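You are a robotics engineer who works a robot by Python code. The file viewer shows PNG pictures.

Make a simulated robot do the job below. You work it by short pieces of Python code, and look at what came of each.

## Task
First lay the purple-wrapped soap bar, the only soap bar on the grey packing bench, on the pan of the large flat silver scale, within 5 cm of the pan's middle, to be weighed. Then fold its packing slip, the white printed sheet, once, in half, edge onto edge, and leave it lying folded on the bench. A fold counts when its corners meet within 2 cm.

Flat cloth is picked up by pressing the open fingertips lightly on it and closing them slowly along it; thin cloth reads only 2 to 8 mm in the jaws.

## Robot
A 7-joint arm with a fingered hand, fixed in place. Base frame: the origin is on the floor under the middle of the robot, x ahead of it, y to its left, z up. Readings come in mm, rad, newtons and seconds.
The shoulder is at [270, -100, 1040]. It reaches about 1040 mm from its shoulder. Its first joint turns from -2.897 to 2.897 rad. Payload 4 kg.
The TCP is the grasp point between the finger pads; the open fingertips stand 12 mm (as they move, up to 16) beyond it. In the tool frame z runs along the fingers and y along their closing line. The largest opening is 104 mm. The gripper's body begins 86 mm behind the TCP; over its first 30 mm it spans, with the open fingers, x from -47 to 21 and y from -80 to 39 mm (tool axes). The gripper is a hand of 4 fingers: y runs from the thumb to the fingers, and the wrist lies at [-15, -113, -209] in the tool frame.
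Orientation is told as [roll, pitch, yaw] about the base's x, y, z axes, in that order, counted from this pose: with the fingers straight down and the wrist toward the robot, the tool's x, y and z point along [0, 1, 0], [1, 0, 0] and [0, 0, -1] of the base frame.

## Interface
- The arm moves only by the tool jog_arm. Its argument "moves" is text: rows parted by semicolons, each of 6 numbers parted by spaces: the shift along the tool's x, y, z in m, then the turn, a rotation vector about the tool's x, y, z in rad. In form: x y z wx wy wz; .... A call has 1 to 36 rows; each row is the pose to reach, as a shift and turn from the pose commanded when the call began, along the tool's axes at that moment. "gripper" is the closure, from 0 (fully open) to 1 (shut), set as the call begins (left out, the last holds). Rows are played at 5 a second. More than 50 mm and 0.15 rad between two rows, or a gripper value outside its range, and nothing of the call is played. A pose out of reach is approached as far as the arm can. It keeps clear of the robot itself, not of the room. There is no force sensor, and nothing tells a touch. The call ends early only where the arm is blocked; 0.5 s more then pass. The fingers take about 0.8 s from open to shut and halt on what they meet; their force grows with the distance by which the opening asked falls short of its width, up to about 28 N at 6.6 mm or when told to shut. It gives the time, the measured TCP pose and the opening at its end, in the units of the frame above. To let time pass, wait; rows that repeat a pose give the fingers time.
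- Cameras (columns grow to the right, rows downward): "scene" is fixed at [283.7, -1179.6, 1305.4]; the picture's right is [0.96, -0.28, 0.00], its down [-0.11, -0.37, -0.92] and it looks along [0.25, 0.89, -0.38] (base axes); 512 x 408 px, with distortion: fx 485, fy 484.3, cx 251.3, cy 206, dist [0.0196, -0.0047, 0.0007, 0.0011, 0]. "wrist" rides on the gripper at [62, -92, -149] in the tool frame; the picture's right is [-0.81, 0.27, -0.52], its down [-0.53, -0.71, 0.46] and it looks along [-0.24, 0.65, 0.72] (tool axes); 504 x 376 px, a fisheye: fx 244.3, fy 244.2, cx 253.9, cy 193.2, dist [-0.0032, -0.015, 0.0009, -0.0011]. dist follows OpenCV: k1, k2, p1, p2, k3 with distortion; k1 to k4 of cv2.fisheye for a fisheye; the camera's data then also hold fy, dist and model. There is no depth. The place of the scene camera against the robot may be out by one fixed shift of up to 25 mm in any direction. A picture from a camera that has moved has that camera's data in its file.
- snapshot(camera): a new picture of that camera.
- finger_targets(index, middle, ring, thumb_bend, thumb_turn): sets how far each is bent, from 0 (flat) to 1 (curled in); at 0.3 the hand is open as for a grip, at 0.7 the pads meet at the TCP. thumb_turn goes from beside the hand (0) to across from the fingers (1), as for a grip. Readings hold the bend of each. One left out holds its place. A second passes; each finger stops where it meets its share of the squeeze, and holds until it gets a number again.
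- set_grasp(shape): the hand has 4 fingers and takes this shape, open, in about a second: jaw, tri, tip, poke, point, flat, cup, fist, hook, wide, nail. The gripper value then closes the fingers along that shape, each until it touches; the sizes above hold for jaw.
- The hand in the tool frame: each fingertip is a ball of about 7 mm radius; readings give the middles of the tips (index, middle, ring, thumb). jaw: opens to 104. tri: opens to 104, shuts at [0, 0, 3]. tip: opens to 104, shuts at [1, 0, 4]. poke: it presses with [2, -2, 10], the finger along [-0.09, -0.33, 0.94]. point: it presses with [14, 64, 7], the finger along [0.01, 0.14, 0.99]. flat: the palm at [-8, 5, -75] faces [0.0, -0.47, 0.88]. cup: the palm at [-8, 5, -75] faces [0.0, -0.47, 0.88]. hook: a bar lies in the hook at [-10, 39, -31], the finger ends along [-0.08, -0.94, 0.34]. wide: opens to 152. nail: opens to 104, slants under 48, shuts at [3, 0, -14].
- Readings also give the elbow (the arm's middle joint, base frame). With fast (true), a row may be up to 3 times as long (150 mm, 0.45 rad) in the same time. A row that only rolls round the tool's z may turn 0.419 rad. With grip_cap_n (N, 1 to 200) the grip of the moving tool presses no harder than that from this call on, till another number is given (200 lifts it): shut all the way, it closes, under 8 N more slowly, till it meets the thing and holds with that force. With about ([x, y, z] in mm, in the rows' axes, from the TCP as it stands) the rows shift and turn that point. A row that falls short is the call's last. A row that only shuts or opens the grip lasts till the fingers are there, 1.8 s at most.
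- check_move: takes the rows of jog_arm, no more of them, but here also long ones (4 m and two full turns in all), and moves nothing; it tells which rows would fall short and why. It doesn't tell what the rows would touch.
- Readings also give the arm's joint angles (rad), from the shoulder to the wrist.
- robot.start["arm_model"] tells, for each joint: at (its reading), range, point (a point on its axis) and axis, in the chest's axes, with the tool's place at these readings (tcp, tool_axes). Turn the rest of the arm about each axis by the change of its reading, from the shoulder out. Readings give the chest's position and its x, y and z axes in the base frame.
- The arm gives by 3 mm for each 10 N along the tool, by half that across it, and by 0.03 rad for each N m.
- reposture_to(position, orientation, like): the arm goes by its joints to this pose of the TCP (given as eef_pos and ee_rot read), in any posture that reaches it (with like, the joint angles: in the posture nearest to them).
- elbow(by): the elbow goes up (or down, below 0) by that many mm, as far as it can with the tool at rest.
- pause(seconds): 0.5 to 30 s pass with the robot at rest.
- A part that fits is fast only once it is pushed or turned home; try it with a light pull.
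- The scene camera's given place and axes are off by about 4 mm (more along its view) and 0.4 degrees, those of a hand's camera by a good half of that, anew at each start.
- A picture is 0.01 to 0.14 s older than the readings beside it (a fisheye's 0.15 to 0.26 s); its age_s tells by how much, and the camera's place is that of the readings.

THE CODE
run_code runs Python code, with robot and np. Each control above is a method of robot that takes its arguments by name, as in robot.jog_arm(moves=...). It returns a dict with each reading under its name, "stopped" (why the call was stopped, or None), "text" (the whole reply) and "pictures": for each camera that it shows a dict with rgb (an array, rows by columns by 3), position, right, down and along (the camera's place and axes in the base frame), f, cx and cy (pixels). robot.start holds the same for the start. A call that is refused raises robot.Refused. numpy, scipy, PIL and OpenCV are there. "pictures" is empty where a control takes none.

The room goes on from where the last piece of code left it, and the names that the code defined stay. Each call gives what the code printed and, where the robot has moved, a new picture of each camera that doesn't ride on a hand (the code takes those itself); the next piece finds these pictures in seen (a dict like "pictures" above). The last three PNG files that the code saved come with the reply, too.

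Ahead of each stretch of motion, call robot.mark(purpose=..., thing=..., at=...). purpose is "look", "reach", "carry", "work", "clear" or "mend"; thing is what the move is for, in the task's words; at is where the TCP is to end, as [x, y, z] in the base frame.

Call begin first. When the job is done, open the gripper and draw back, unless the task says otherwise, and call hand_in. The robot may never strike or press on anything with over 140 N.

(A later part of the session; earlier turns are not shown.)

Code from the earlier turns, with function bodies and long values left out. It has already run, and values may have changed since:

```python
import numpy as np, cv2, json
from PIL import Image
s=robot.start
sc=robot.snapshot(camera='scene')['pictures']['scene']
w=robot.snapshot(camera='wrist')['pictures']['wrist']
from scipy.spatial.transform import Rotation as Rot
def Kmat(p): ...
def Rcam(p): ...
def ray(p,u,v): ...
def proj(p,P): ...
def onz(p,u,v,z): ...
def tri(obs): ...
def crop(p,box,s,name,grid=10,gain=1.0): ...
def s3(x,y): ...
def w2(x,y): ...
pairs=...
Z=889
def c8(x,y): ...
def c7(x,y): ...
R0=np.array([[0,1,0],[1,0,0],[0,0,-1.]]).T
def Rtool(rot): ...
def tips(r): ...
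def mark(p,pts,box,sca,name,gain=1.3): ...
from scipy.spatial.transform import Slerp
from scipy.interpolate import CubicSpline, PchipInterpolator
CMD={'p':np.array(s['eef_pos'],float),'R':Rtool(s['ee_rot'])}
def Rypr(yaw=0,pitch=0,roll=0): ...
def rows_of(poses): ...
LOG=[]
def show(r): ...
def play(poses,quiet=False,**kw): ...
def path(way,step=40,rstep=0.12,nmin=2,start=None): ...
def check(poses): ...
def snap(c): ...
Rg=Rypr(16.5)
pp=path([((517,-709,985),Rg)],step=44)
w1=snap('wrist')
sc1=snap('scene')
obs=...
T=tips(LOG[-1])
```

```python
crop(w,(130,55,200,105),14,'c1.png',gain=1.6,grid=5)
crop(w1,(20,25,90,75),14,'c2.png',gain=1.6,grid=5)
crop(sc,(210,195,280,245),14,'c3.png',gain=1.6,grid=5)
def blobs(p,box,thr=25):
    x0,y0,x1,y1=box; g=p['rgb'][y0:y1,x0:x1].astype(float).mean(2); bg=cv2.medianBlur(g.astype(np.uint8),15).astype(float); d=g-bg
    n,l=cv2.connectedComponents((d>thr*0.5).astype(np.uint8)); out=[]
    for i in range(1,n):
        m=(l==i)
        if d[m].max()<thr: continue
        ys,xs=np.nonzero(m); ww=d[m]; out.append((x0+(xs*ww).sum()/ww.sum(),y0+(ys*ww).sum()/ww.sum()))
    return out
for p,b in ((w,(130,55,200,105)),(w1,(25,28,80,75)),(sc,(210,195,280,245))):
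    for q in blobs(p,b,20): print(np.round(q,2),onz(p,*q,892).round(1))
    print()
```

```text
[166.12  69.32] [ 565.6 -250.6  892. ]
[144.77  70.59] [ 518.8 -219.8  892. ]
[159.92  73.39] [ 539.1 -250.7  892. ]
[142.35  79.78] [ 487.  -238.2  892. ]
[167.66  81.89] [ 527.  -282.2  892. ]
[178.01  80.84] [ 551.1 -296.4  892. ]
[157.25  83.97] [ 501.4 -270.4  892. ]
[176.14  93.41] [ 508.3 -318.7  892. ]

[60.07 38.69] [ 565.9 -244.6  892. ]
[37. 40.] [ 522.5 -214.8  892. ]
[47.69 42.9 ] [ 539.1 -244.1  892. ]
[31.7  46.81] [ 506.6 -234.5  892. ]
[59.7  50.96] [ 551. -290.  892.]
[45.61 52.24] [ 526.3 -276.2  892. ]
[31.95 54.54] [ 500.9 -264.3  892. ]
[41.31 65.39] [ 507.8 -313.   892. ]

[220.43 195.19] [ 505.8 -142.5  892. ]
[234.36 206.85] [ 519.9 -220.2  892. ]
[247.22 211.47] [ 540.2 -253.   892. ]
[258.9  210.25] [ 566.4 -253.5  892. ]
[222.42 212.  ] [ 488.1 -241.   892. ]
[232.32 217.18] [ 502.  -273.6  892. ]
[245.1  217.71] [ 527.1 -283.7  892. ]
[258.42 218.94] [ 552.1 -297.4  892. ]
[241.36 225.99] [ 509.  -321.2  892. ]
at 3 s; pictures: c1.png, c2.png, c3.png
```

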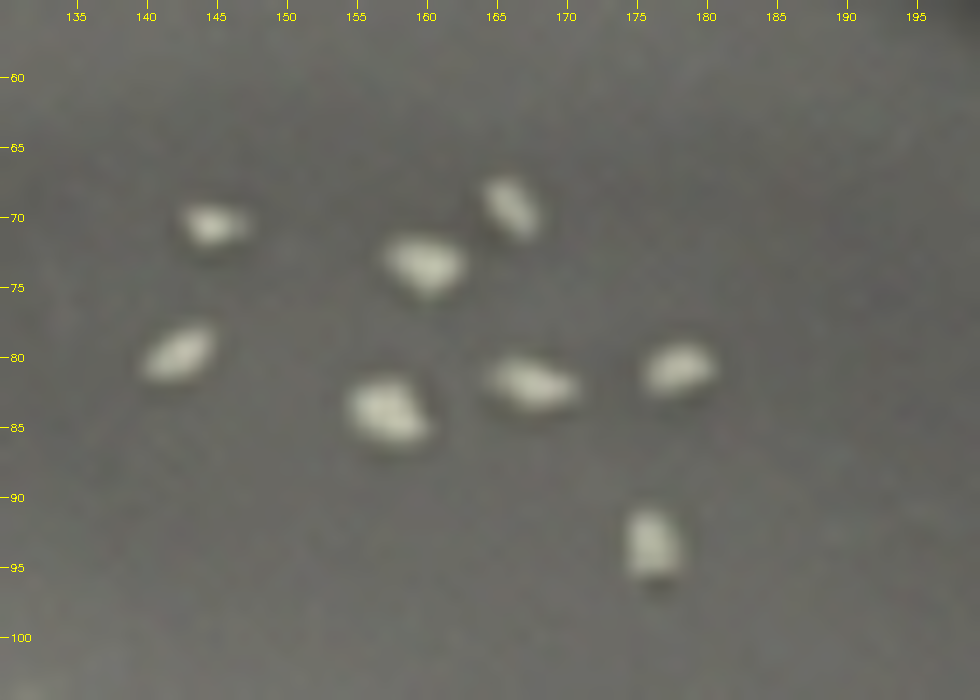

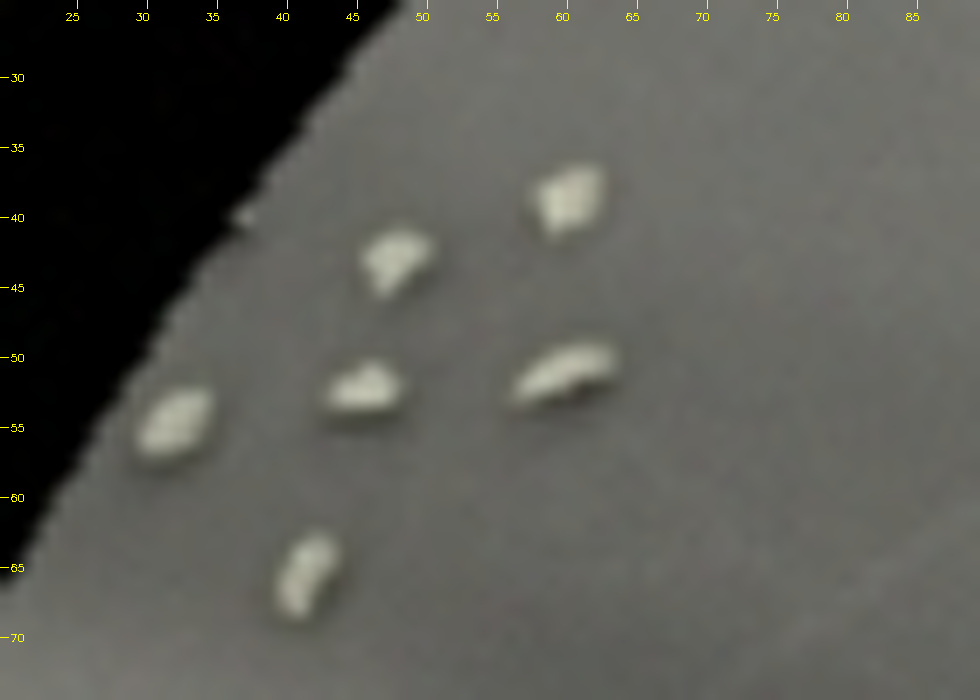

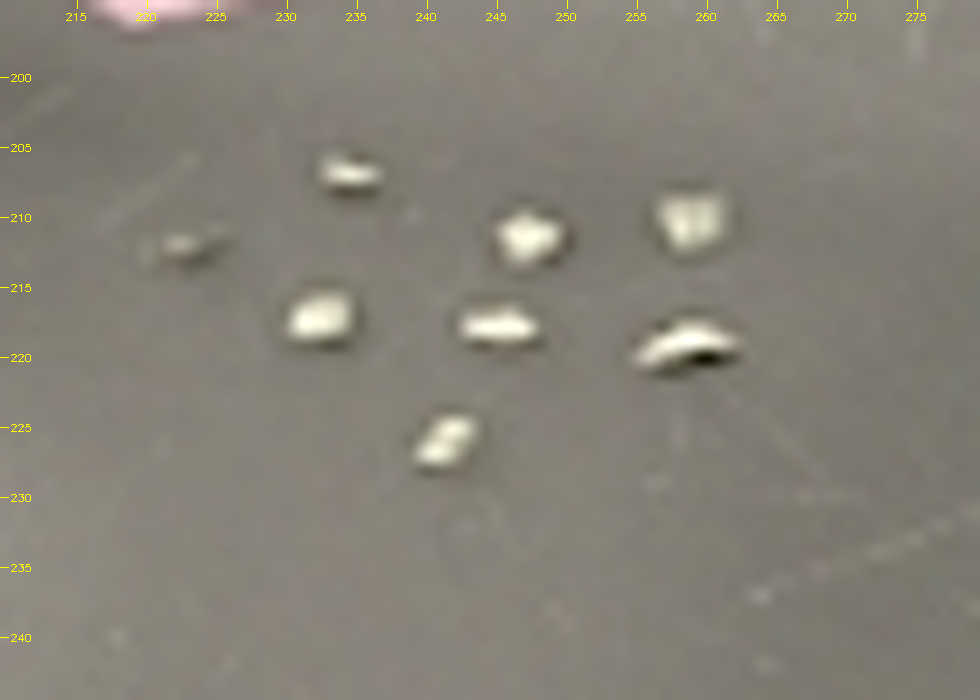

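```python
from scipy.optimize import least_squares
def adj(p,d,kind):
    q=dict(p); R=Rcam(p)
    if kind=='scene':
        q['position']=p['position']+d[:3]; R=Rot.from_rotvec(d[3:6]).as_matrix()@R
    else:
        q['position']=p['position']+R@d[:3]; R=R@Rot.from_rotvec(d[3:6]).as_matrix()
    q['right'],q['down'],q['along']=R.T; return q
CAMS={'sc':sc,'w':w,'w1':w1}
PTS={ # name:(kind, obs)
'k1':('crumb',{'w':(166.12,69.32),'w1':(60.07,38.69),'sc':(258.9,210.25)}),
'k2':('crumb',{'w':(159.92,73.39),'w1':(47.69,42.9),'sc':(247.22,211.47)}),
'k3':('crumb',{'w':(178.01,80.84),'w1':(59.7,50.96),'sc':(258.42,218.94)}),
'k4':('crumb',{'w':(167.66,81.89),'w1':(45.61,52.24),'sc':(245.1,217.71)}),
'k5':('crumb',{'w':(157.25,83.97),'w1':(31.95,54.54),'sc':(232.32,217.18)}),
'k6':('crumb',{'w':(176.14,93.41),'w1':(41.31,65.39),'sc':(241.36,225.99)}),
'A':('flat',{'sc':c8(78,285),'w1':(92.0,206.0)}),
'B':('flat',{'sc':c8(738,114),'w1':(174.3,133.5),'w':w2(552,260)}),
'C':('flat',{'sc':c8(1070,393),'w1':(234,183.3)}),
'btn':('free',{'sc':c7(438,385),'w':(227.2,56.3),'w1':w2(326,57)}),
'yel':('free',{'sc':s3(1389,773),'w':(297.8,96.6),'w1':(265.5,97)}),
'lb':('free',{'sc':c8(755,535),'w1':(224,240.3)}),'la':('free',{'sc':c8(457,675),'w1':(202.8,293.3)}),'lc':('free',{'sc':c8(918,665),'w1':(252,256)}),
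'sa':('free',{'sc':c8(200,490),'w1':(141.5,264)}),'sb':('free',{'sc':c8(520,370),'w1':(172.8,209.5)}),
}
for i,k in enumerate(['pink1','pink2','pink3','pink4']): PTS[k]=('flat',{'sc':s3(*pairs[k][0]),'w':w2(*pairs[k][1])})
T1=tips(LOG[0]); T0=tips(s)
KNOWN=[('sc',T1[0],(270+702/8-.5,240+240/8-.5)),('sc',T1[1],(270+785/8-.5,240+290/8-.5)),('sc',T1[2],(270+873/8-.5,240+315/8-.5)),('sc',T1[3],(270+143/8-.5,240+478/8-.5)),('sc',T0[2],(710/8-.5,120+562/8-.5))]
def BA(use_size=False):
    names=list(PTS); x0=np.r_[np.zeros(12),890,np.concatenate([tri([(CAMS[c],*o) for c,o in PTS[n][1].items()])[0] for n in names]),np.zeros(6*len(CAMS))]
    def f(x):
        C={}; res=[]; ex=x[13+3*len(names):].reshape(-1,6)
        for i,(c,p) in enumerate(CAMS.items()):
            C[c]=adj(p,x[:6],'scene') if c=='sc' else adj(p,x[6:12]+ex[i],'wrist')
            res+=list(ex[i][:3]/0.6)+list(ex[i][3:]/0.002)
        res+=list(x[:3]/10)+list(x[3:6]/0.005)+list(x[6:9]/1.5)+list(x[9:12]/0.003)
        X=dict(zip(names,x[13:13+3*len(names)].reshape(-1,3)))
        for n in names:
            k,o=PTS[n]
            for c,uv in o.items(): res+=list((proj(C[c],X[n])[0]-uv)/0.4)
            if k=='flat': res.append((X[n][2]-x[12])/0.3)
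            if k=='crumb': res.append((X[n][2]-x[12]-2)/1.2)
        for c,P,uv in KNOWN: res+=list((proj(C[c],P)[0]-uv)/1.2)
        if use_size: res+=[(np.linalg.norm(X['A']-X['B'])-148.5)/0.5,(np.linalg.norm(X['C']-X['B'])-105.5)/0.5]
        return np.array(res)
    o=least_squares(f,x0,x_scale='jac'); x=o.x; cov=np.linalg.inv(o.jac.T@o.jac)
    X=dict(zip(names,x[13:13+3*len(names)].reshape(-1,3)))
    print('cost',o.cost,'z',x[12],'+-',cov[12,12]**.5,'\nscene',x[:6].round(4),'\nwrist',x[6:12].round(4))
    print({n:X[n].round(1).tolist() for n in names if n[0] not in 'kp'}, np.linalg.norm(X['A']-X['B']),np.linalg.norm(X['C']-X['B']))
    return x,X
xa,Xa=BA(); xb,Xb=BA(True)
```

```text
cost 14.449932565807716 z 889.9351729439752 +- 1.304973777821178 
scene [ 2.3369e+00  2.7619e+00  8.1160e-01 -1.2000e-03  3.9000e-03  3.0000e-04] 
wrist [ 6.4380e-01  1.3143e+00  3.0433e+00  1.0000e-03  7.0000e-04 -1.0000e-04]
{'A': [467.7, -580.0, 889.9], 'B': [614.8, -558.9, 890.0], 'C': [629.9, -663.5, 890.0], 'btn': [757.3, -333.6, 914.2], 'yel': [823.8, -581.3, 909.7], 'lb': [547.8, -702.3, 904.6], 'la': [487.0, -721.2, 904.3], 'lc': [558.6, -738.2, 904.0], 'sa': [465.6, -659.4, 899.8], 'sb': [532.8, -639.6, 897.8]} 148.5991240179292 105.6388058528668
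cost 14.462224668189057 z 890.0016900212959 +- 1.2090589282442006 
scene [ 2.3878e+00  2.8705e+00  7.3790e-01 -1.1000e-03  3.9000e-03  3.0000e-04] 
wrist [ 6.7550e-01  1.3358e+00  3.0638e+00  1.0000e-03  7.0000e-04 -1.0000e-04]
{'A': [467.7, -580.0, 890.0], 'B': [614.7, -559.1, 890.0], 'C': [629.8, -663.5, 890.0], 'btn': [757.2, -333.7, 914.2], 'yel': [823.7, -581.4, 909.8], 'lb': [547.7, -702.3, 904.6], 'la': [486.9, -721.2, 904.3], 'lc': [558.6, -738.3, 904.1], 'sa': [465.6, -659.5, 899.8], 'sb': [532.7, -639.6, 897.8]} 148.51177589861098 105.5358760233908
at 3 s; pictures: none, as the robot has not moved
```

```python
Z=890.0
SC=lambda p: adj(p,xb[:6],'scene')
WR=lambda p: adj(p,xb[6:12],'wrist')
robot.mark(purpose='reach',thing='purple-wrapped soap bar',at=[516,-707,906])
r=play(path([((517,-709,905),Rg)],step=25),gripper=0.12)
w2p=snap('wrist')
r=play([(CMD['p'],Rg)],gripper=1.0,grip_cap_n=14)
w3=snap('wrist'); sc3=snap('scene')
crop(w2p,(0,0,504,376),2,'w1.png',grid=50,gain=1.3)
crop(w3,(0,0,504,376),2,'w2.png',grid=50,gain=1.3)
crop(sc3,(250,265,400,390),8,'c1.png',gain=1.3)
```

```text
{'t': 4.8, 'eef_pos': [514.7, -709.5, 906.4], 'ee_rot': [0.0, -0.003, 0.288], 'width': 90.2, 'bend': [0.35, 0.35, 0.35, 0.36, 0.98], 'stopped': None}
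 tips [[564.1, -688.3, 902.8], [568.2, -704.6, 902.6], [573.9, -720.3, 906.8], [462.7, -724.6, 903.4]] 
 q [1.477, 0.824, 0.192, 1.365, 0.583, 1.08, -1.943] cmd [ 517. -709.  905.]
{'t': 6.3, 'eef_pos': [514.4, -708.6, 907.0], 'ee_rot': [-0.002, -0.003, 0.288], 'width': 61.8, 'bend': [0.46, 0.46, 0.49, 0.46, 0.99], 'stopped': None}
 tips [[548.8, -692.0, 903.7], [554.4, -708.4, 903.0], [554.0, -724.6, 907.4], [477.2, -720.2, 903.7]] 
 q [1.477, 0.822, 0.192, 1.365, 0.583, 1.082, -1.943] cmd [ 517. -709.  905.]
at 6 s; pictures: scene, w1.png, w2.png, c1.png
```

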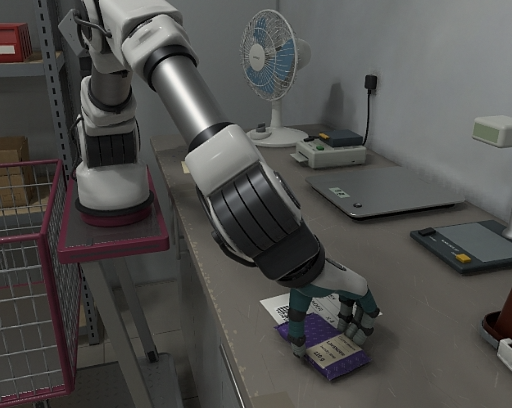

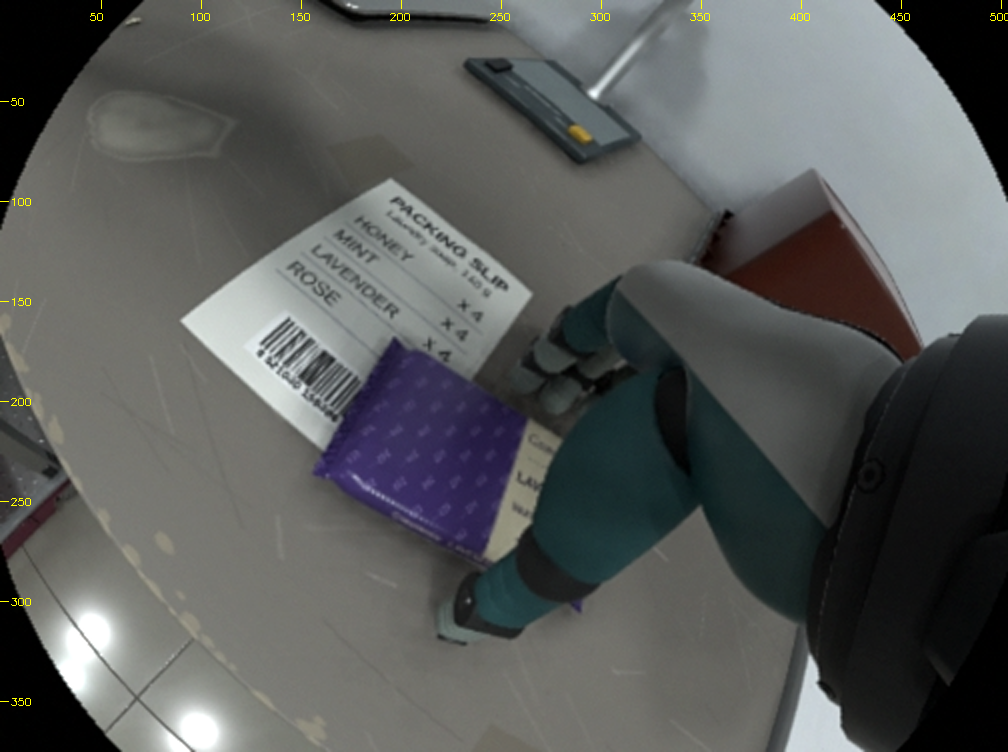

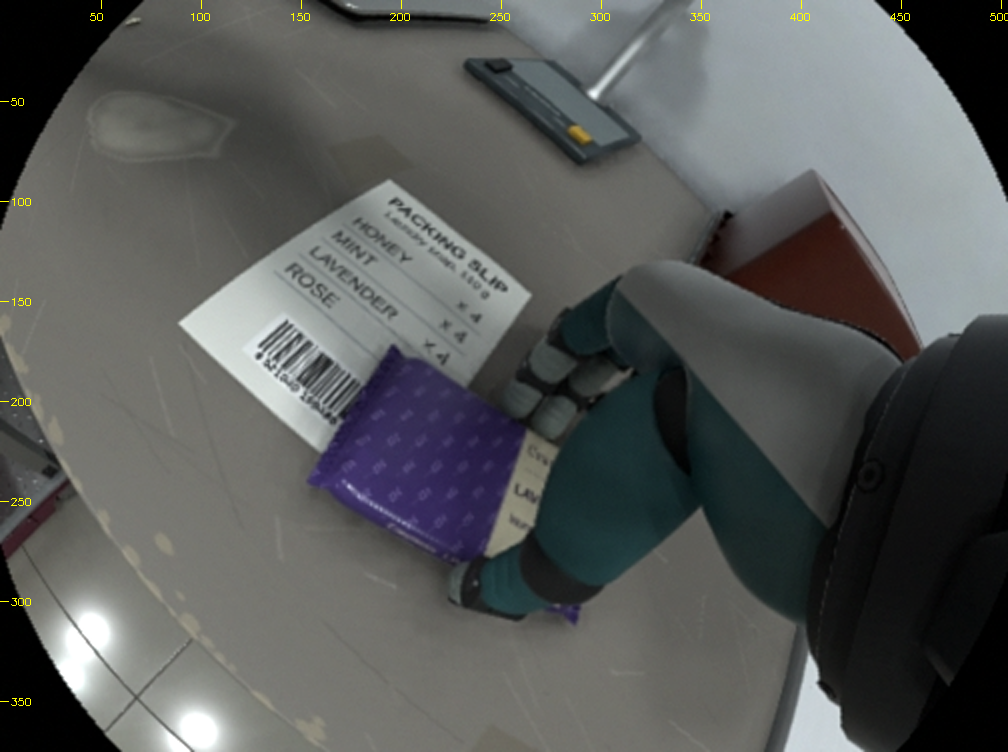

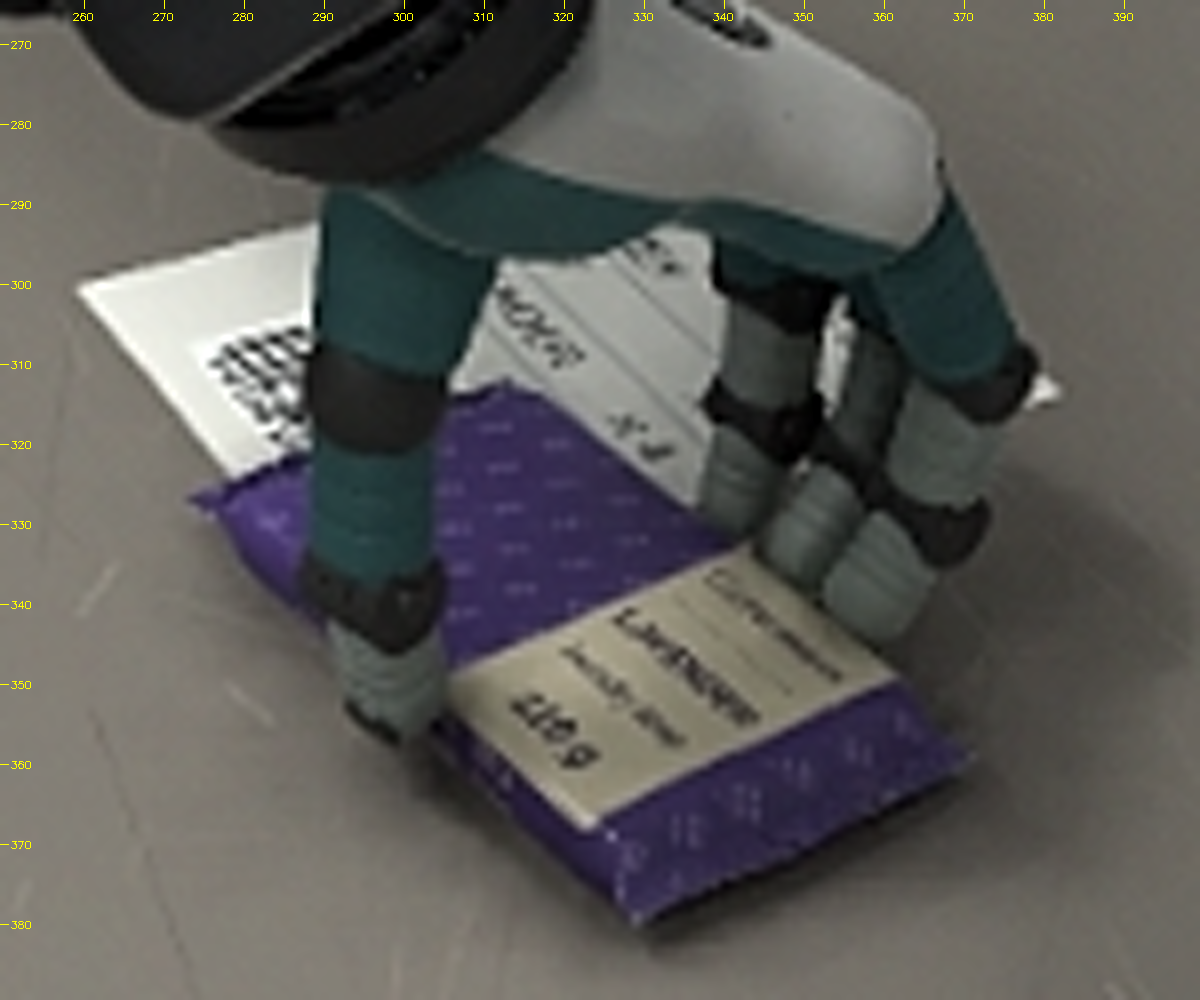

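```python
robot.mark(purpose='mend',thing='purple-wrapped soap bar',at=[515,-708,902])
r=play([(np.array([517,-709,905.]),Rg),(np.array([517,-709,903.]),Rg),(np.array([517,-709,900.5]),Rg)],gripper=0.3)
r=play([(CMD['p'],Rg)],gripper=1.0,grip_cap_n=14)
w3=snap('wrist'); sc3=snap('scene')
crop(w3,(0,0,504,376),2,'w2.png',grid=50,gain=1.3)
crop(sc3,(250,265,400,390),8,'c1.png',gain=1.3)
```

```text
{'t': 7.9, 'eef_pos': [515.4, -707.9, 901.6], 'ee_rot': [-0.002, -0.003, 0.288], 'width': 72.6, 'bend': [0.42, 0.42, 0.42, 0.42, 0.99], 'stopped': None}
 tips [[555.5, -689.3, 897.6], [561.4, -706.1, 897.8], [565.1, -721.5, 901.9], [473.5, -721.0, 898.8]] 
 q [1.477, 0.829, 0.192, 1.368, 0.583, 1.072, -1.948] cmd [ 517.  -709.   900.5]
{'t': 8.8, 'eef_pos': [515.4, -708.0, 901.7], 'ee_rot': [-0.002, -0.003, 0.288], 'width': 63.2, 'bend': [0.46, 0.46, 0.47, 0.46, 0.99], 'stopped': None}
 tips [[551.2, -690.9, 898.0], [556.2, -707.6, 897.9], [559.7, -724.5, 901.8], [477.2, -719.3, 898.6]] 
 q [1.477, 0.829, 0.192, 1.368, 0.583, 1.072, -1.948] cmd [ 517.  -709.   900.5]
at 9 s; pictures: scene, w2.png, c1.png
```

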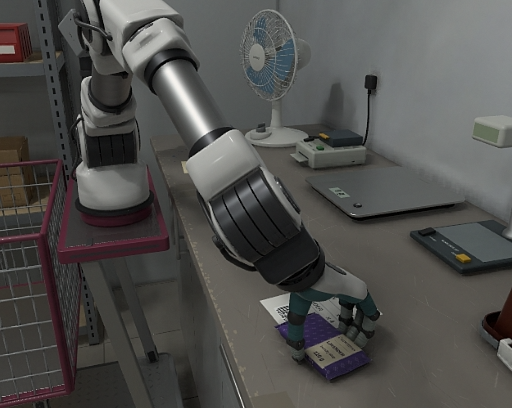

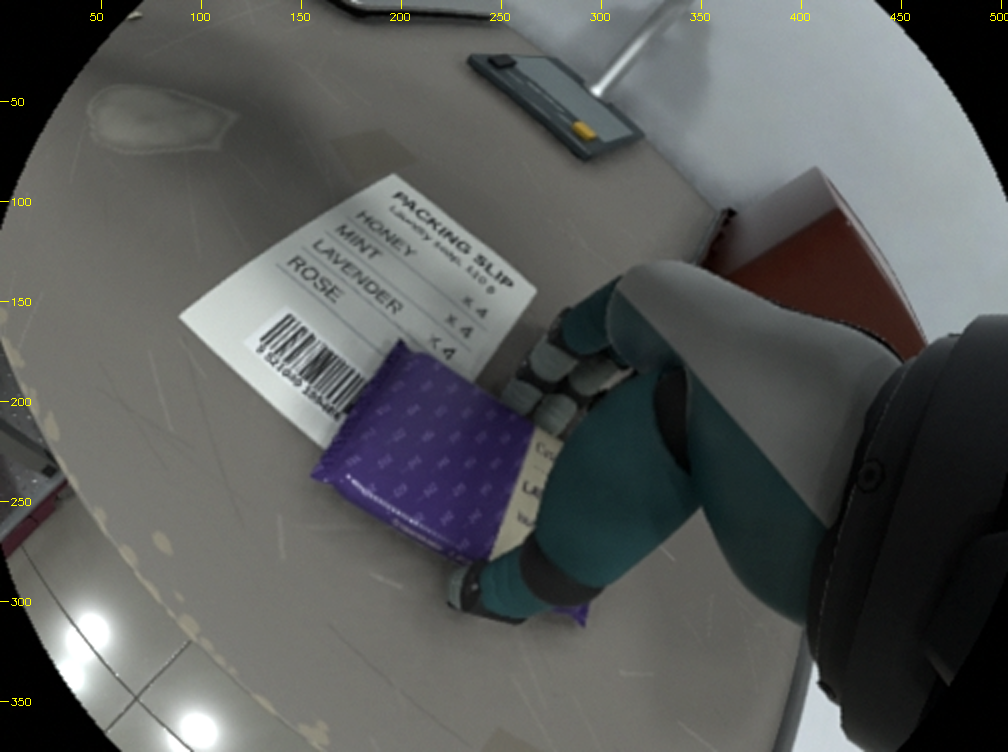

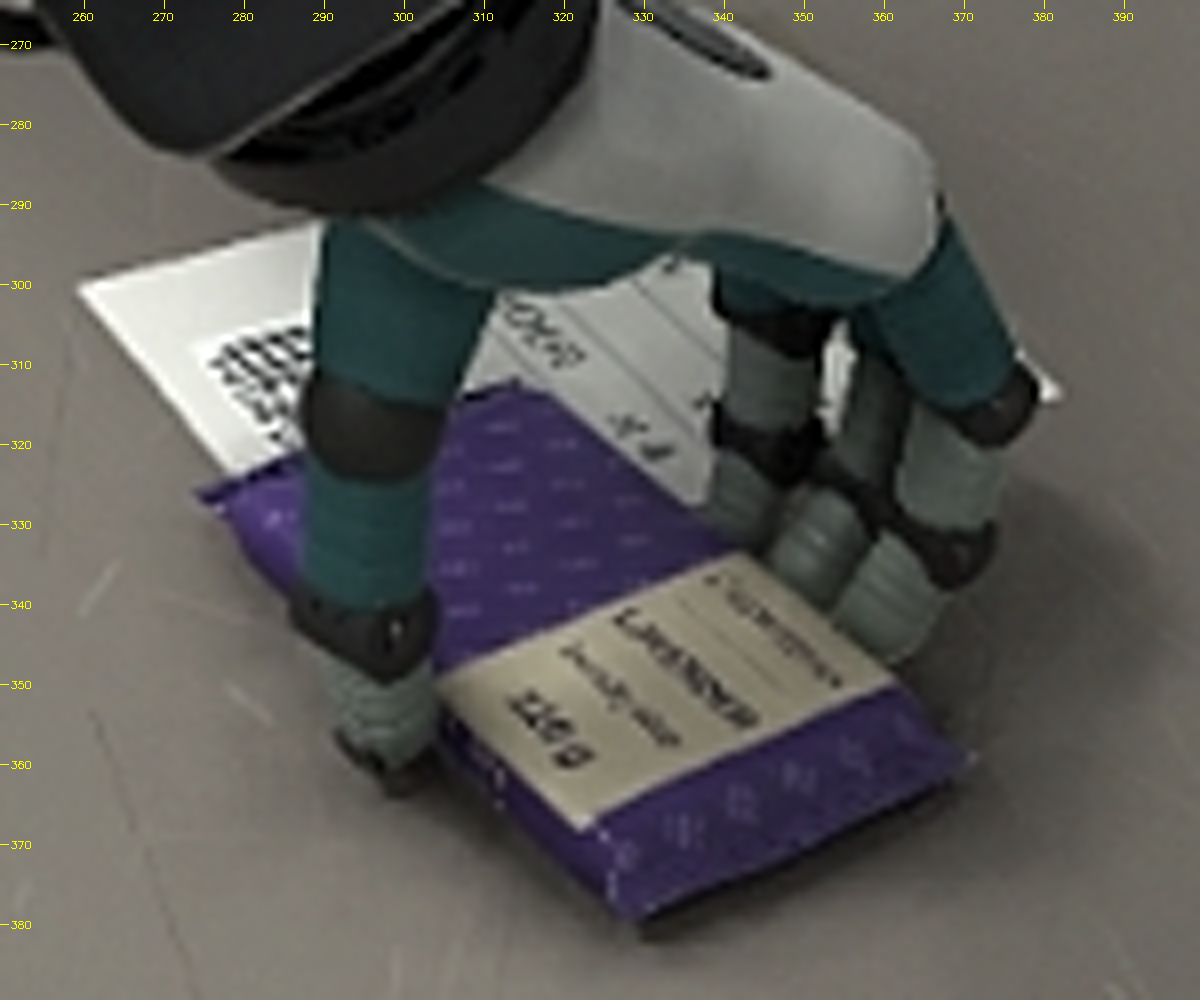

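```python
print('pole head',tri([(SC(sc),495,131),(WR(w),326,38)]))
pan=[onz(SC(sc),*c7(*q),913.5) for q in [(62,195),(742,110),(1205,350),(410,468)]]; print(np.round(pan),np.mean(pan,0))
Rs=Rypr(4)
pp=path([((518,-707,935),Rg),((560,-650,975),Rypr(15)),((820,-305,980),Rypr(5)),((862,-254,950),Rs)],step=40)
print(len(pp)); check(pp)
robot.mark(purpose='carry',thing='purple-wrapped soap bar',at=[860,-252,925])
r=play(pp)
w4=snap('wrist'); sc4=snap('scene')
crop(w4,(0,0,504,376),2,'w2.png',grid=50,gain=1.3)
crop(sc4,(295,120,480,235),7,'c1.png',gain=1.3)
```

```text
pole head (array([ 886.4, -530.6, 1109.1]), array([0.1, 0.1]))
[[ 714. -139.  914.]
 [ 991. -122.  914.]
 [ 995. -372.  914.]
 [ 722. -385.  914.]] [ 855.5062931  -254.22394926  913.5       ]
18
every row is in reach
fingertips at the last pose, as now bent (base frame): [[900.0, -244.0, 947.0], [901.0, -261.0, 947.0], [901.0, -278.0, 951.0], [821.0, -256.0, 948.0]]
{'t': 12.9, 'eef_pos': [860.1, -254.6, 954.1], 'ee_rot': [-0.001, 0.0, 0.069], 'width': 61.9, 'bend': [0.46, 0.46, 0.47, 0.47, 1.0], 'stopped': None}
 tips [[896.9, -246.1, 950.0], [898.1, -262.6, 949.5], [899.8, -280.3, 954.0], [820.3, -257.4, 951.1]] 
 q [0.557, 0.45, 0.255, 1.93, 0.684, 0.225, -1.058] cmd [ 862. -254.  950.]
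at 13 s; pictures: scene, w2.png, c1.png
```

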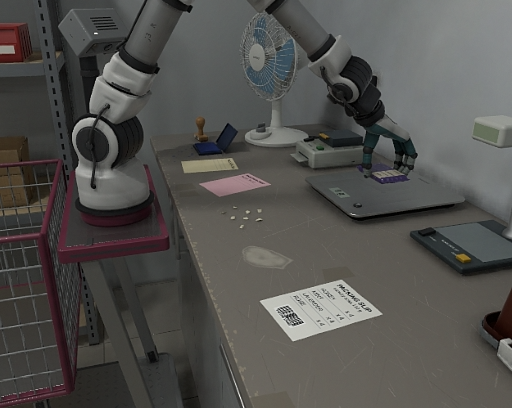

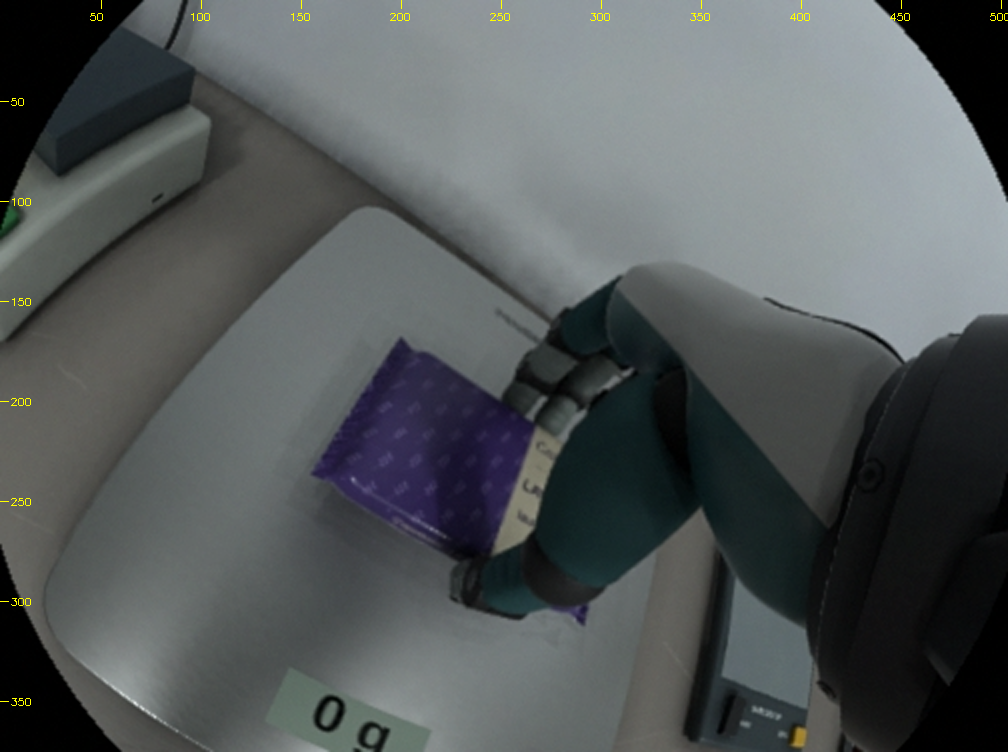

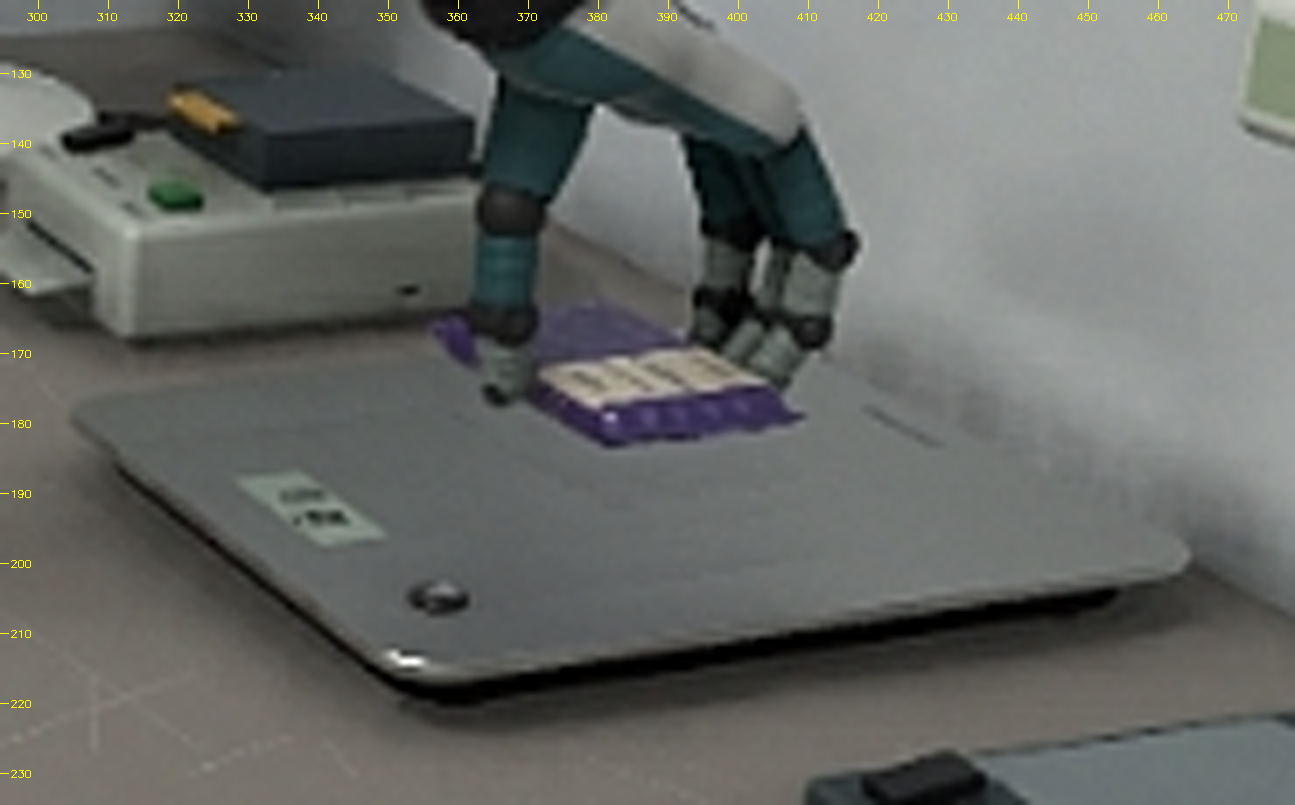

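```python
W4=WR(w4);S=SC(sc)
print(tri([(S,*c7(297,260)),(W4,*w2(290,667))]),tri([(S,*c7(232,266)),(W4,*w2(264,721))]),tri([(S,*c7(388,326)),(W4,*w2(432,732))]))
for q in [(370,206),(45,600),(220,338),(100,487),(490,280),(130,700),(650,600),(620,730)]: print(q,onz(W4,*w2(*q),913).round(1))
print('soap',[onz(W4,*w2(*q),954.1-901.7+898).round(1) for q in [(403,337),(311,475),(586,628)]])
print(snap('wrist')['position'],w4['position'])
```

```text
(array([ 764.2, -225. ,  914.9]), array([1.9, 1.9])) (array([ 740.6, -225.7,  915.4]), array([1.8, 1.8])) (array([ 766.3, -284.9,  914.2]), array([1.2, 1.2]))
(370, 206) [ 986.6 -128.1  913. ]
(45, 600) [ 727.  -137.4  913. ]
(220, 338) [ 859.6 -128.5  913. ]
(100, 487) [ 777.3 -131.5  913. ]
(490, 280) [ 997.4 -212.9  913. ]
(130, 700) [ 718.8 -182.4  913. ]
(650, 600) [ 871.7 -377.1  913. ]
(620, 730) [ 797.4 -379.7  913. ]
soap [array([ 889.8, -194.9,  950.4]), array([ 821.4, -197.2,  950.4]), array([ 825.2, -312.1,  950.4])]
[ 764.3 -199.6 1101.8] [ 764.3 -199.6 1101.8]
at 13 s; pictures: none, as the robot has not moved
```

```python
robot.mark(purpose='carry',thing='purple-wrapped soap bar',at=[860,-254,925])
r=play(path([((862,-254,922.5),Rs)],step=10))
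w5=snap('wrist')
crop(w5,(0,0,504,376),2,'w2.png',grid=50,gain=1.3)
sc5=snap('scene'); crop(sc5,(295,120,480,235),7,'c1.png',gain=1.3)
```

```text
{'t': 14.0, 'eef_pos': [861.5, -254.4, 925.4], 'ee_rot': [-0.001, -0.002, 0.069], 'width': 61.8, 'bend': [0.46, 0.46, 0.47, 0.47, 1.0], 'stopped': None}
 tips [[898.3, -245.9, 921.4], [899.6, -262.4, 920.9], [901.2, -280.1, 925.4], [821.7, -257.2, 922.3]] 
 q [0.614, 0.506, 0.333, 1.946, 0.707, 0.152, -1.112] cmd [ 862.  -254.   922.5]
at 14 s; pictures: scene, w2.png, c1.png
```

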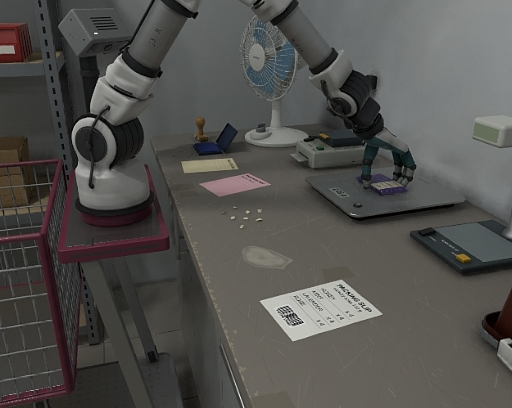

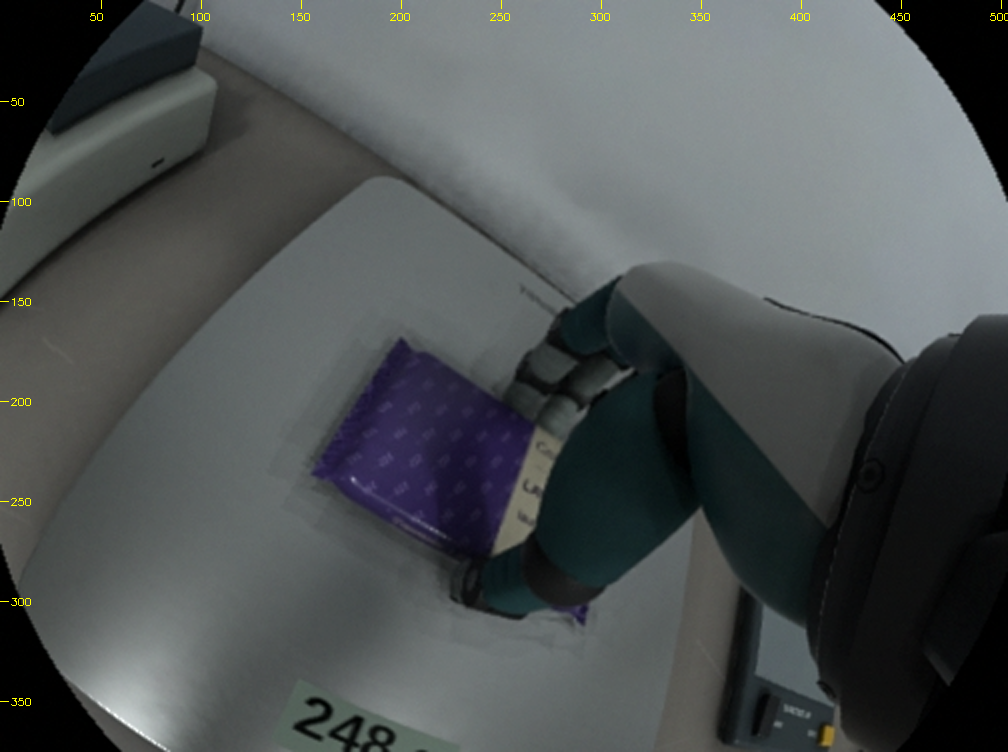

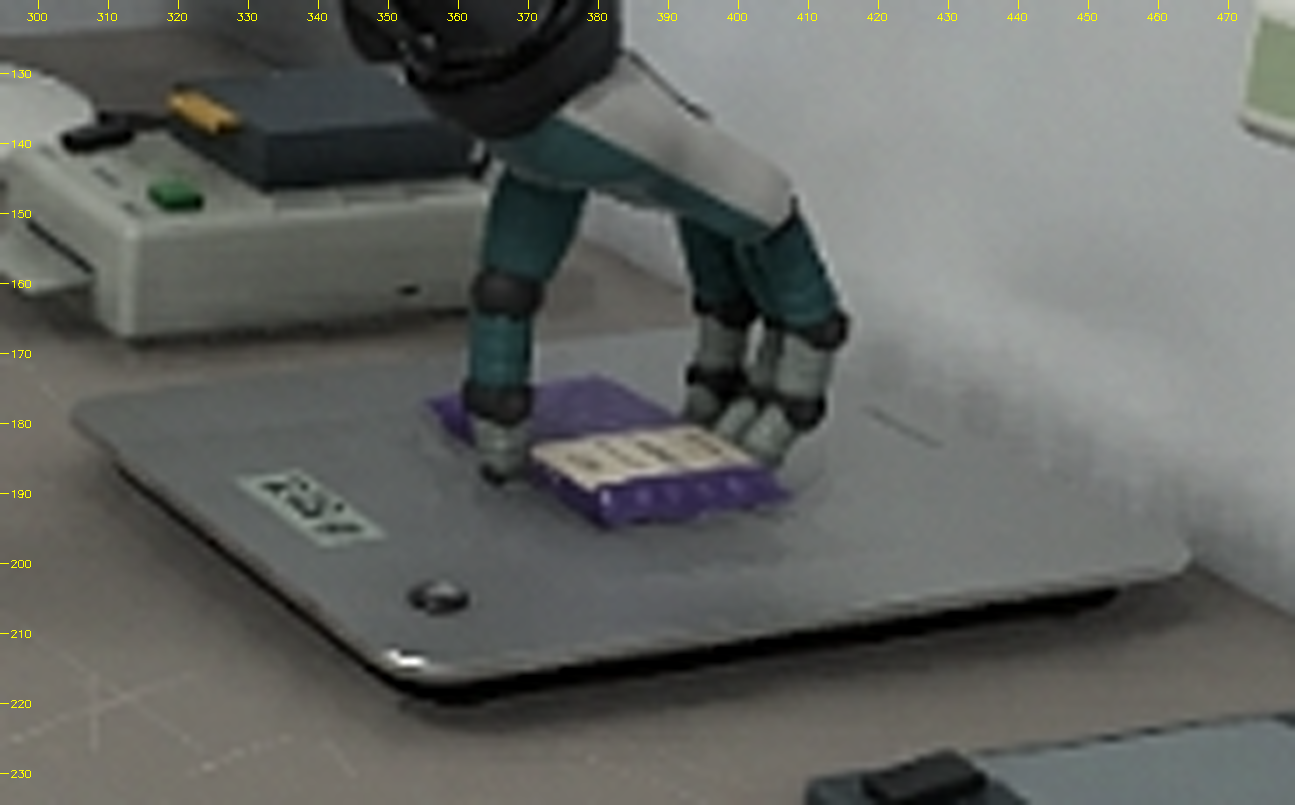

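```python
def quad_fit(p,guess,z,thr=None,span=6.0):
    """refine a bright quad's corners (base frame) by edge search in picture p"""
    from scipy.ndimage import map_coordinates
    g=p['rgb'].astype(float).mean(2); G=np.array([[q[0],q[1],z] for q in guess],float); c=G.mean(0); lines=[]
    for i in range(4):
        a,b=G[i],G[(i+1)%4]; t=(b-a)/np.linalg.norm(b-a); n=np.array([-t[1],t[0],0]); n*=np.sign(n@(a-c)); pts=[]
        for f in np.linspace(.06,.94,30):
            o=np.linspace(-span,span,49); P=a+(b-a)*f+o[:,None]*n; uv=proj(p,P); v=map_coordinates(g,[uv[:,1],uv[:,0]],order=1)
            hi,lo=v[:12].max(),np.median(v[-8:])
            if hi-lo<30 or v[-8:].std()>8: continue
            m=(hi+lo)/2; k=np.nonzero(v>m)[0][-1]
            if k>=48: continue
            pts.append(a+(b-a)*f+(o[k]+(v[k]-m)/(v[k]-v[k+1])*(o[1]-o[0]))*n)
        pts=np.array(pts,np.float32)[:,:2]; l=cv2.fitLine(pts,cv2.DIST_HUBER,0.5,0.01,0.01).ravel(); lines.append(l)
    out=[]
    for i in range(4):
        l1,l2=lines[i-1],lines[i]; k=np.linalg.solve(np.array([l1[:2],-l2[:2]]).T,l2[2:]-l1[2:]); out.append(l1[2:]+k[0]*l1[:2])
    return np.array(out)
Q=quad_fit(SC(sc5),[(467,-580.5),(614,-559.5),(629,-664),(482,-685)],890.2)
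print(Q.round(1),Q.mean(0),[np.linalg.norm(Q[i]-Q[i-1]).round(1) for i in range(4)])
uu=(Q[1]+Q[2]-Q[0]-Q[3]); uu/=np.linalg.norm(uu); yaw=np.degrees(np.arctan2(uu[1],uu[0])); print(yaw)
Cn=Q.mean(0); Rp=Rypr(yaw); U=np.r_[uu,0]; V=np.array([-uu[1],uu[0],0])
robot.mark(purpose='clear',thing='purple-wrapped soap bar',at=[858,-258,965])
p0=CMD['p'].copy()
r=play([(p0,Rs),(p0+[0,0,1],Rs),(p0+[0,0,8],Rs),(p0+[0,0,24],Rs),(p0+[-4,-4,42],Rs)],gripper=0.17)
tgt=np.r_[Cn,930]+np.array([1.6,-0.8,0])+2*V
pp=path([((820,-305,985),Rypr(4.5)),(tgt+[35,45,40],Rypr(yaw-0.5)),(tgt,Rp)],step=44); print(len(pp))
robot.mark(purpose='reach',thing='packing slip',at=[float(Cn[0]),float(Cn[1]),900])
r=play(pp,gripper=0.63)
w6=snap('wrist'); sc6=snap('scene')
crop(w6,(0,0,504,376),2,'w2.png',grid=50,gain=1.2)
crop(sc6,(295,120,480,235),7,'c1.png',gain=1.3)
```

```text
[[ 467.2 -581.1]
 [ 613.4 -559.6]
 [ 629.  -663.3]
 [ 482.1 -684.8]] [ 547.92334 -622.2016 ] [np.float32(104.7), np.float32(147.8), np.float32(104.9), np.float32(148.5)]
8.340004
{'t': 16.3, 'eef_pos': [857.9, -257.6, 964.9], 'ee_rot': [0.0, 0.0, 0.069], 'width': 87.1, 'bend': [0.37, 0.37, 0.37, 0.37, 0.98], 'stopped': None}
 tips [[907.9, -248.5, 961.3], [909.5, -265.5, 960.4], [911.7, -282.0, 964.3], [807.4, -261.4, 961.5]] 
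 q [0.555, 0.426, 0.243, 1.927, 0.667, 0.255, -1.038] cmd [ 858.  -258.   964.5]
13
{'t': 19.7, 'eef_pos': [548.9, -620.6, 932.1], 'ee_rot': [-0.002, -0.003, 0.143], 'width': 39.7, 'bend': [0.56, 0.55, 0.55, 0.54, 1.0], 'stopped': None}
 tips [[573.1, -610.9, 928.1], [577.4, -627.8, 928.9], [579.5, -644.3, 931.0], [521.7, -624.5, 928.9]] 
 q [1.431, 0.604, 0.215, 1.724, 0.721, 0.843, -1.902] cmd [ 549.2 -621.   930. ]
at 20 s; pictures: scene, w2.png, c1.png
```

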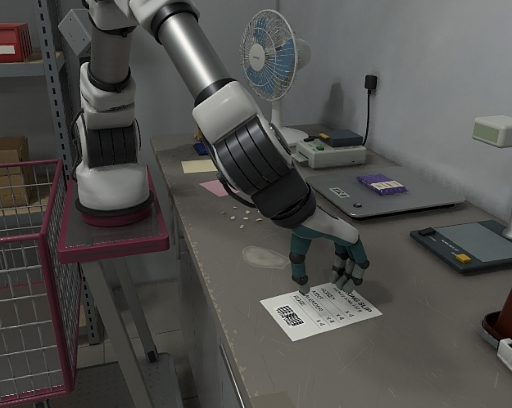

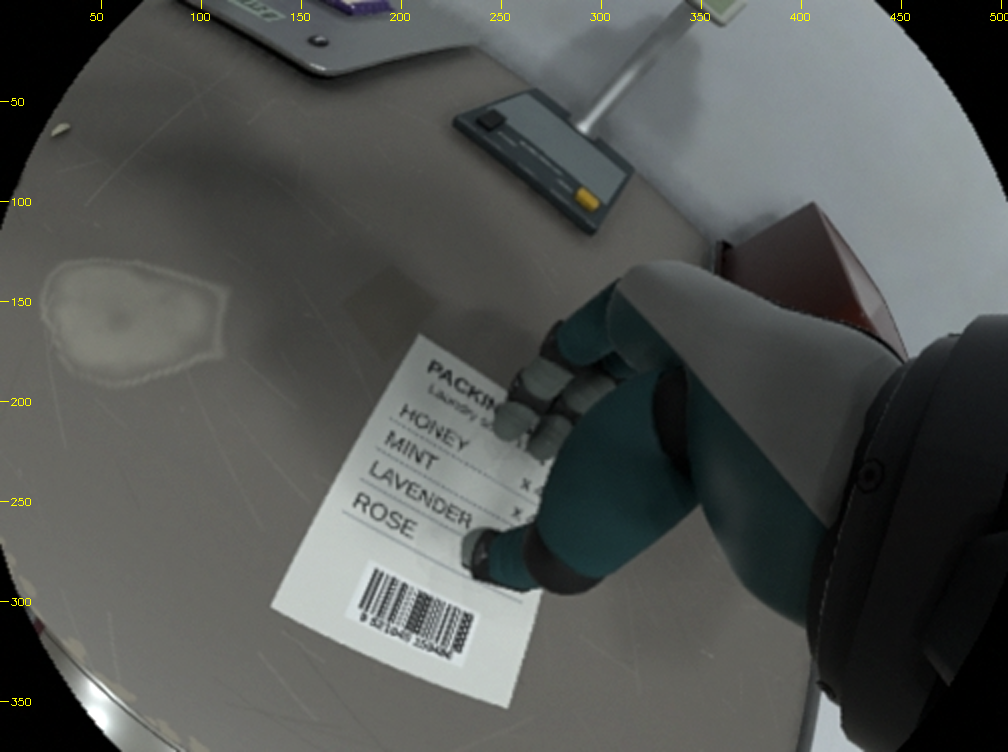

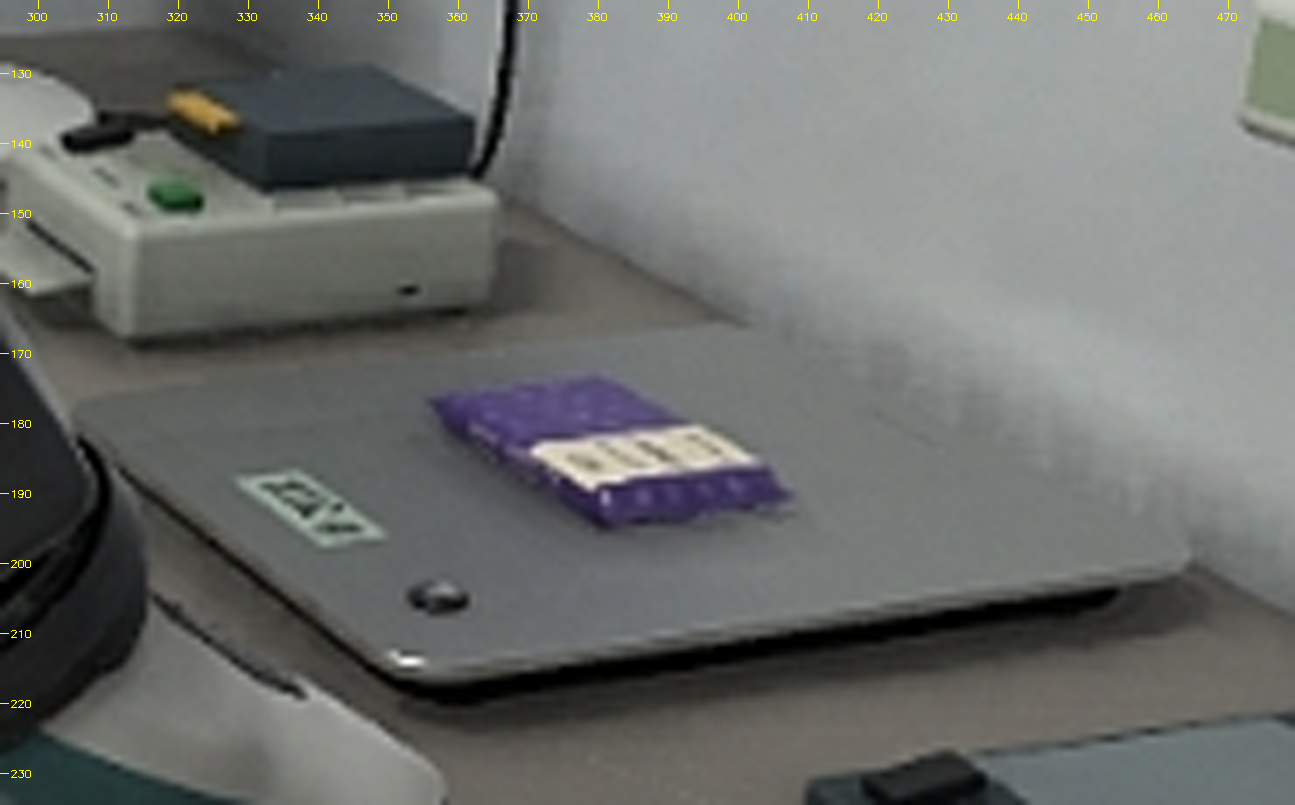

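```python
W6=WR(w6)
print([onz(W6,*w2(*q),890.2).round(1) for q in [(270,606),(419,333),(509,709)]])
print(LOG[-1]['fingertips'])
pz=np.r_[Cn,0]+np.array([0.9,-0.4,0])+2*V
pp=path([(pz+[0,0,901],Rp)],step=10)
r=play(pp)
r=play([(pz+[0,0,899.7],Rp),(pz+[0,0,898.3],Rp)])
print(r['fingertips'])
w7=snap('wrist'); sc7=snap('scene')
crop(w7,(120,120,330,350),4,'w2.png',grid=50,gain=1.2)
crop(sc7,(250,240,400,365),8,'c1.png',gain=1.3)
```

```text
[array([ 468.1, -581.7,  890.2]), array([ 615.8, -559.7,  890.2]), array([ 483.1, -687.5,  890.2])]
[[6.2, 25.3, 4.1], [-11.2, 27.2, 3.3], [-27.8, 26.9, 1.2], [0.0, -27.5, 3.1]]
{'t': 20.9, 'eef_pos': [548.2, -620.2, 903.5], 'ee_rot': [0.0, -0.003, 0.143], 'width': 39.7, 'bend': [0.56, 0.55, 0.55, 0.54, 1.0], 'stopped': None}
 tips [[572.4, -610.5, 899.5], [576.7, -627.4, 900.3], [578.8, -643.9, 902.4], [521.0, -624.1, 900.3]] 
 q [1.442, 0.644, 0.227, 1.744, 0.74, 0.798, -1.95] cmd [ 548.5 -620.6  901. ]
{'t': 21.7, 'eef_pos': [547.9, -619.8, 901.1], 'ee_rot': [-0.002, -0.003, 0.143], 'width': 39.7, 'bend': [0.56, 0.55, 0.55, 0.54, 1.0], 'stopped': None}
 tips [[572.1, -610.1, 897.1], [576.4, -627.0, 897.9], [578.5, -643.5, 900.0], [520.7, -623.7, 897.9]] 
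 q [1.442, 0.648, 0.229, 1.745, 0.742, 0.791, -1.953] cmd [ 548.5 -620.6  898.3]
[[6.2, 25.3, 4.1], [-11.2, 27.2, 3.3], [-27.8, 26.9, 1.2], [0.0, -27.5, 3.1]]
at 22 s; pictures: scene, w2.png, c1.png
```

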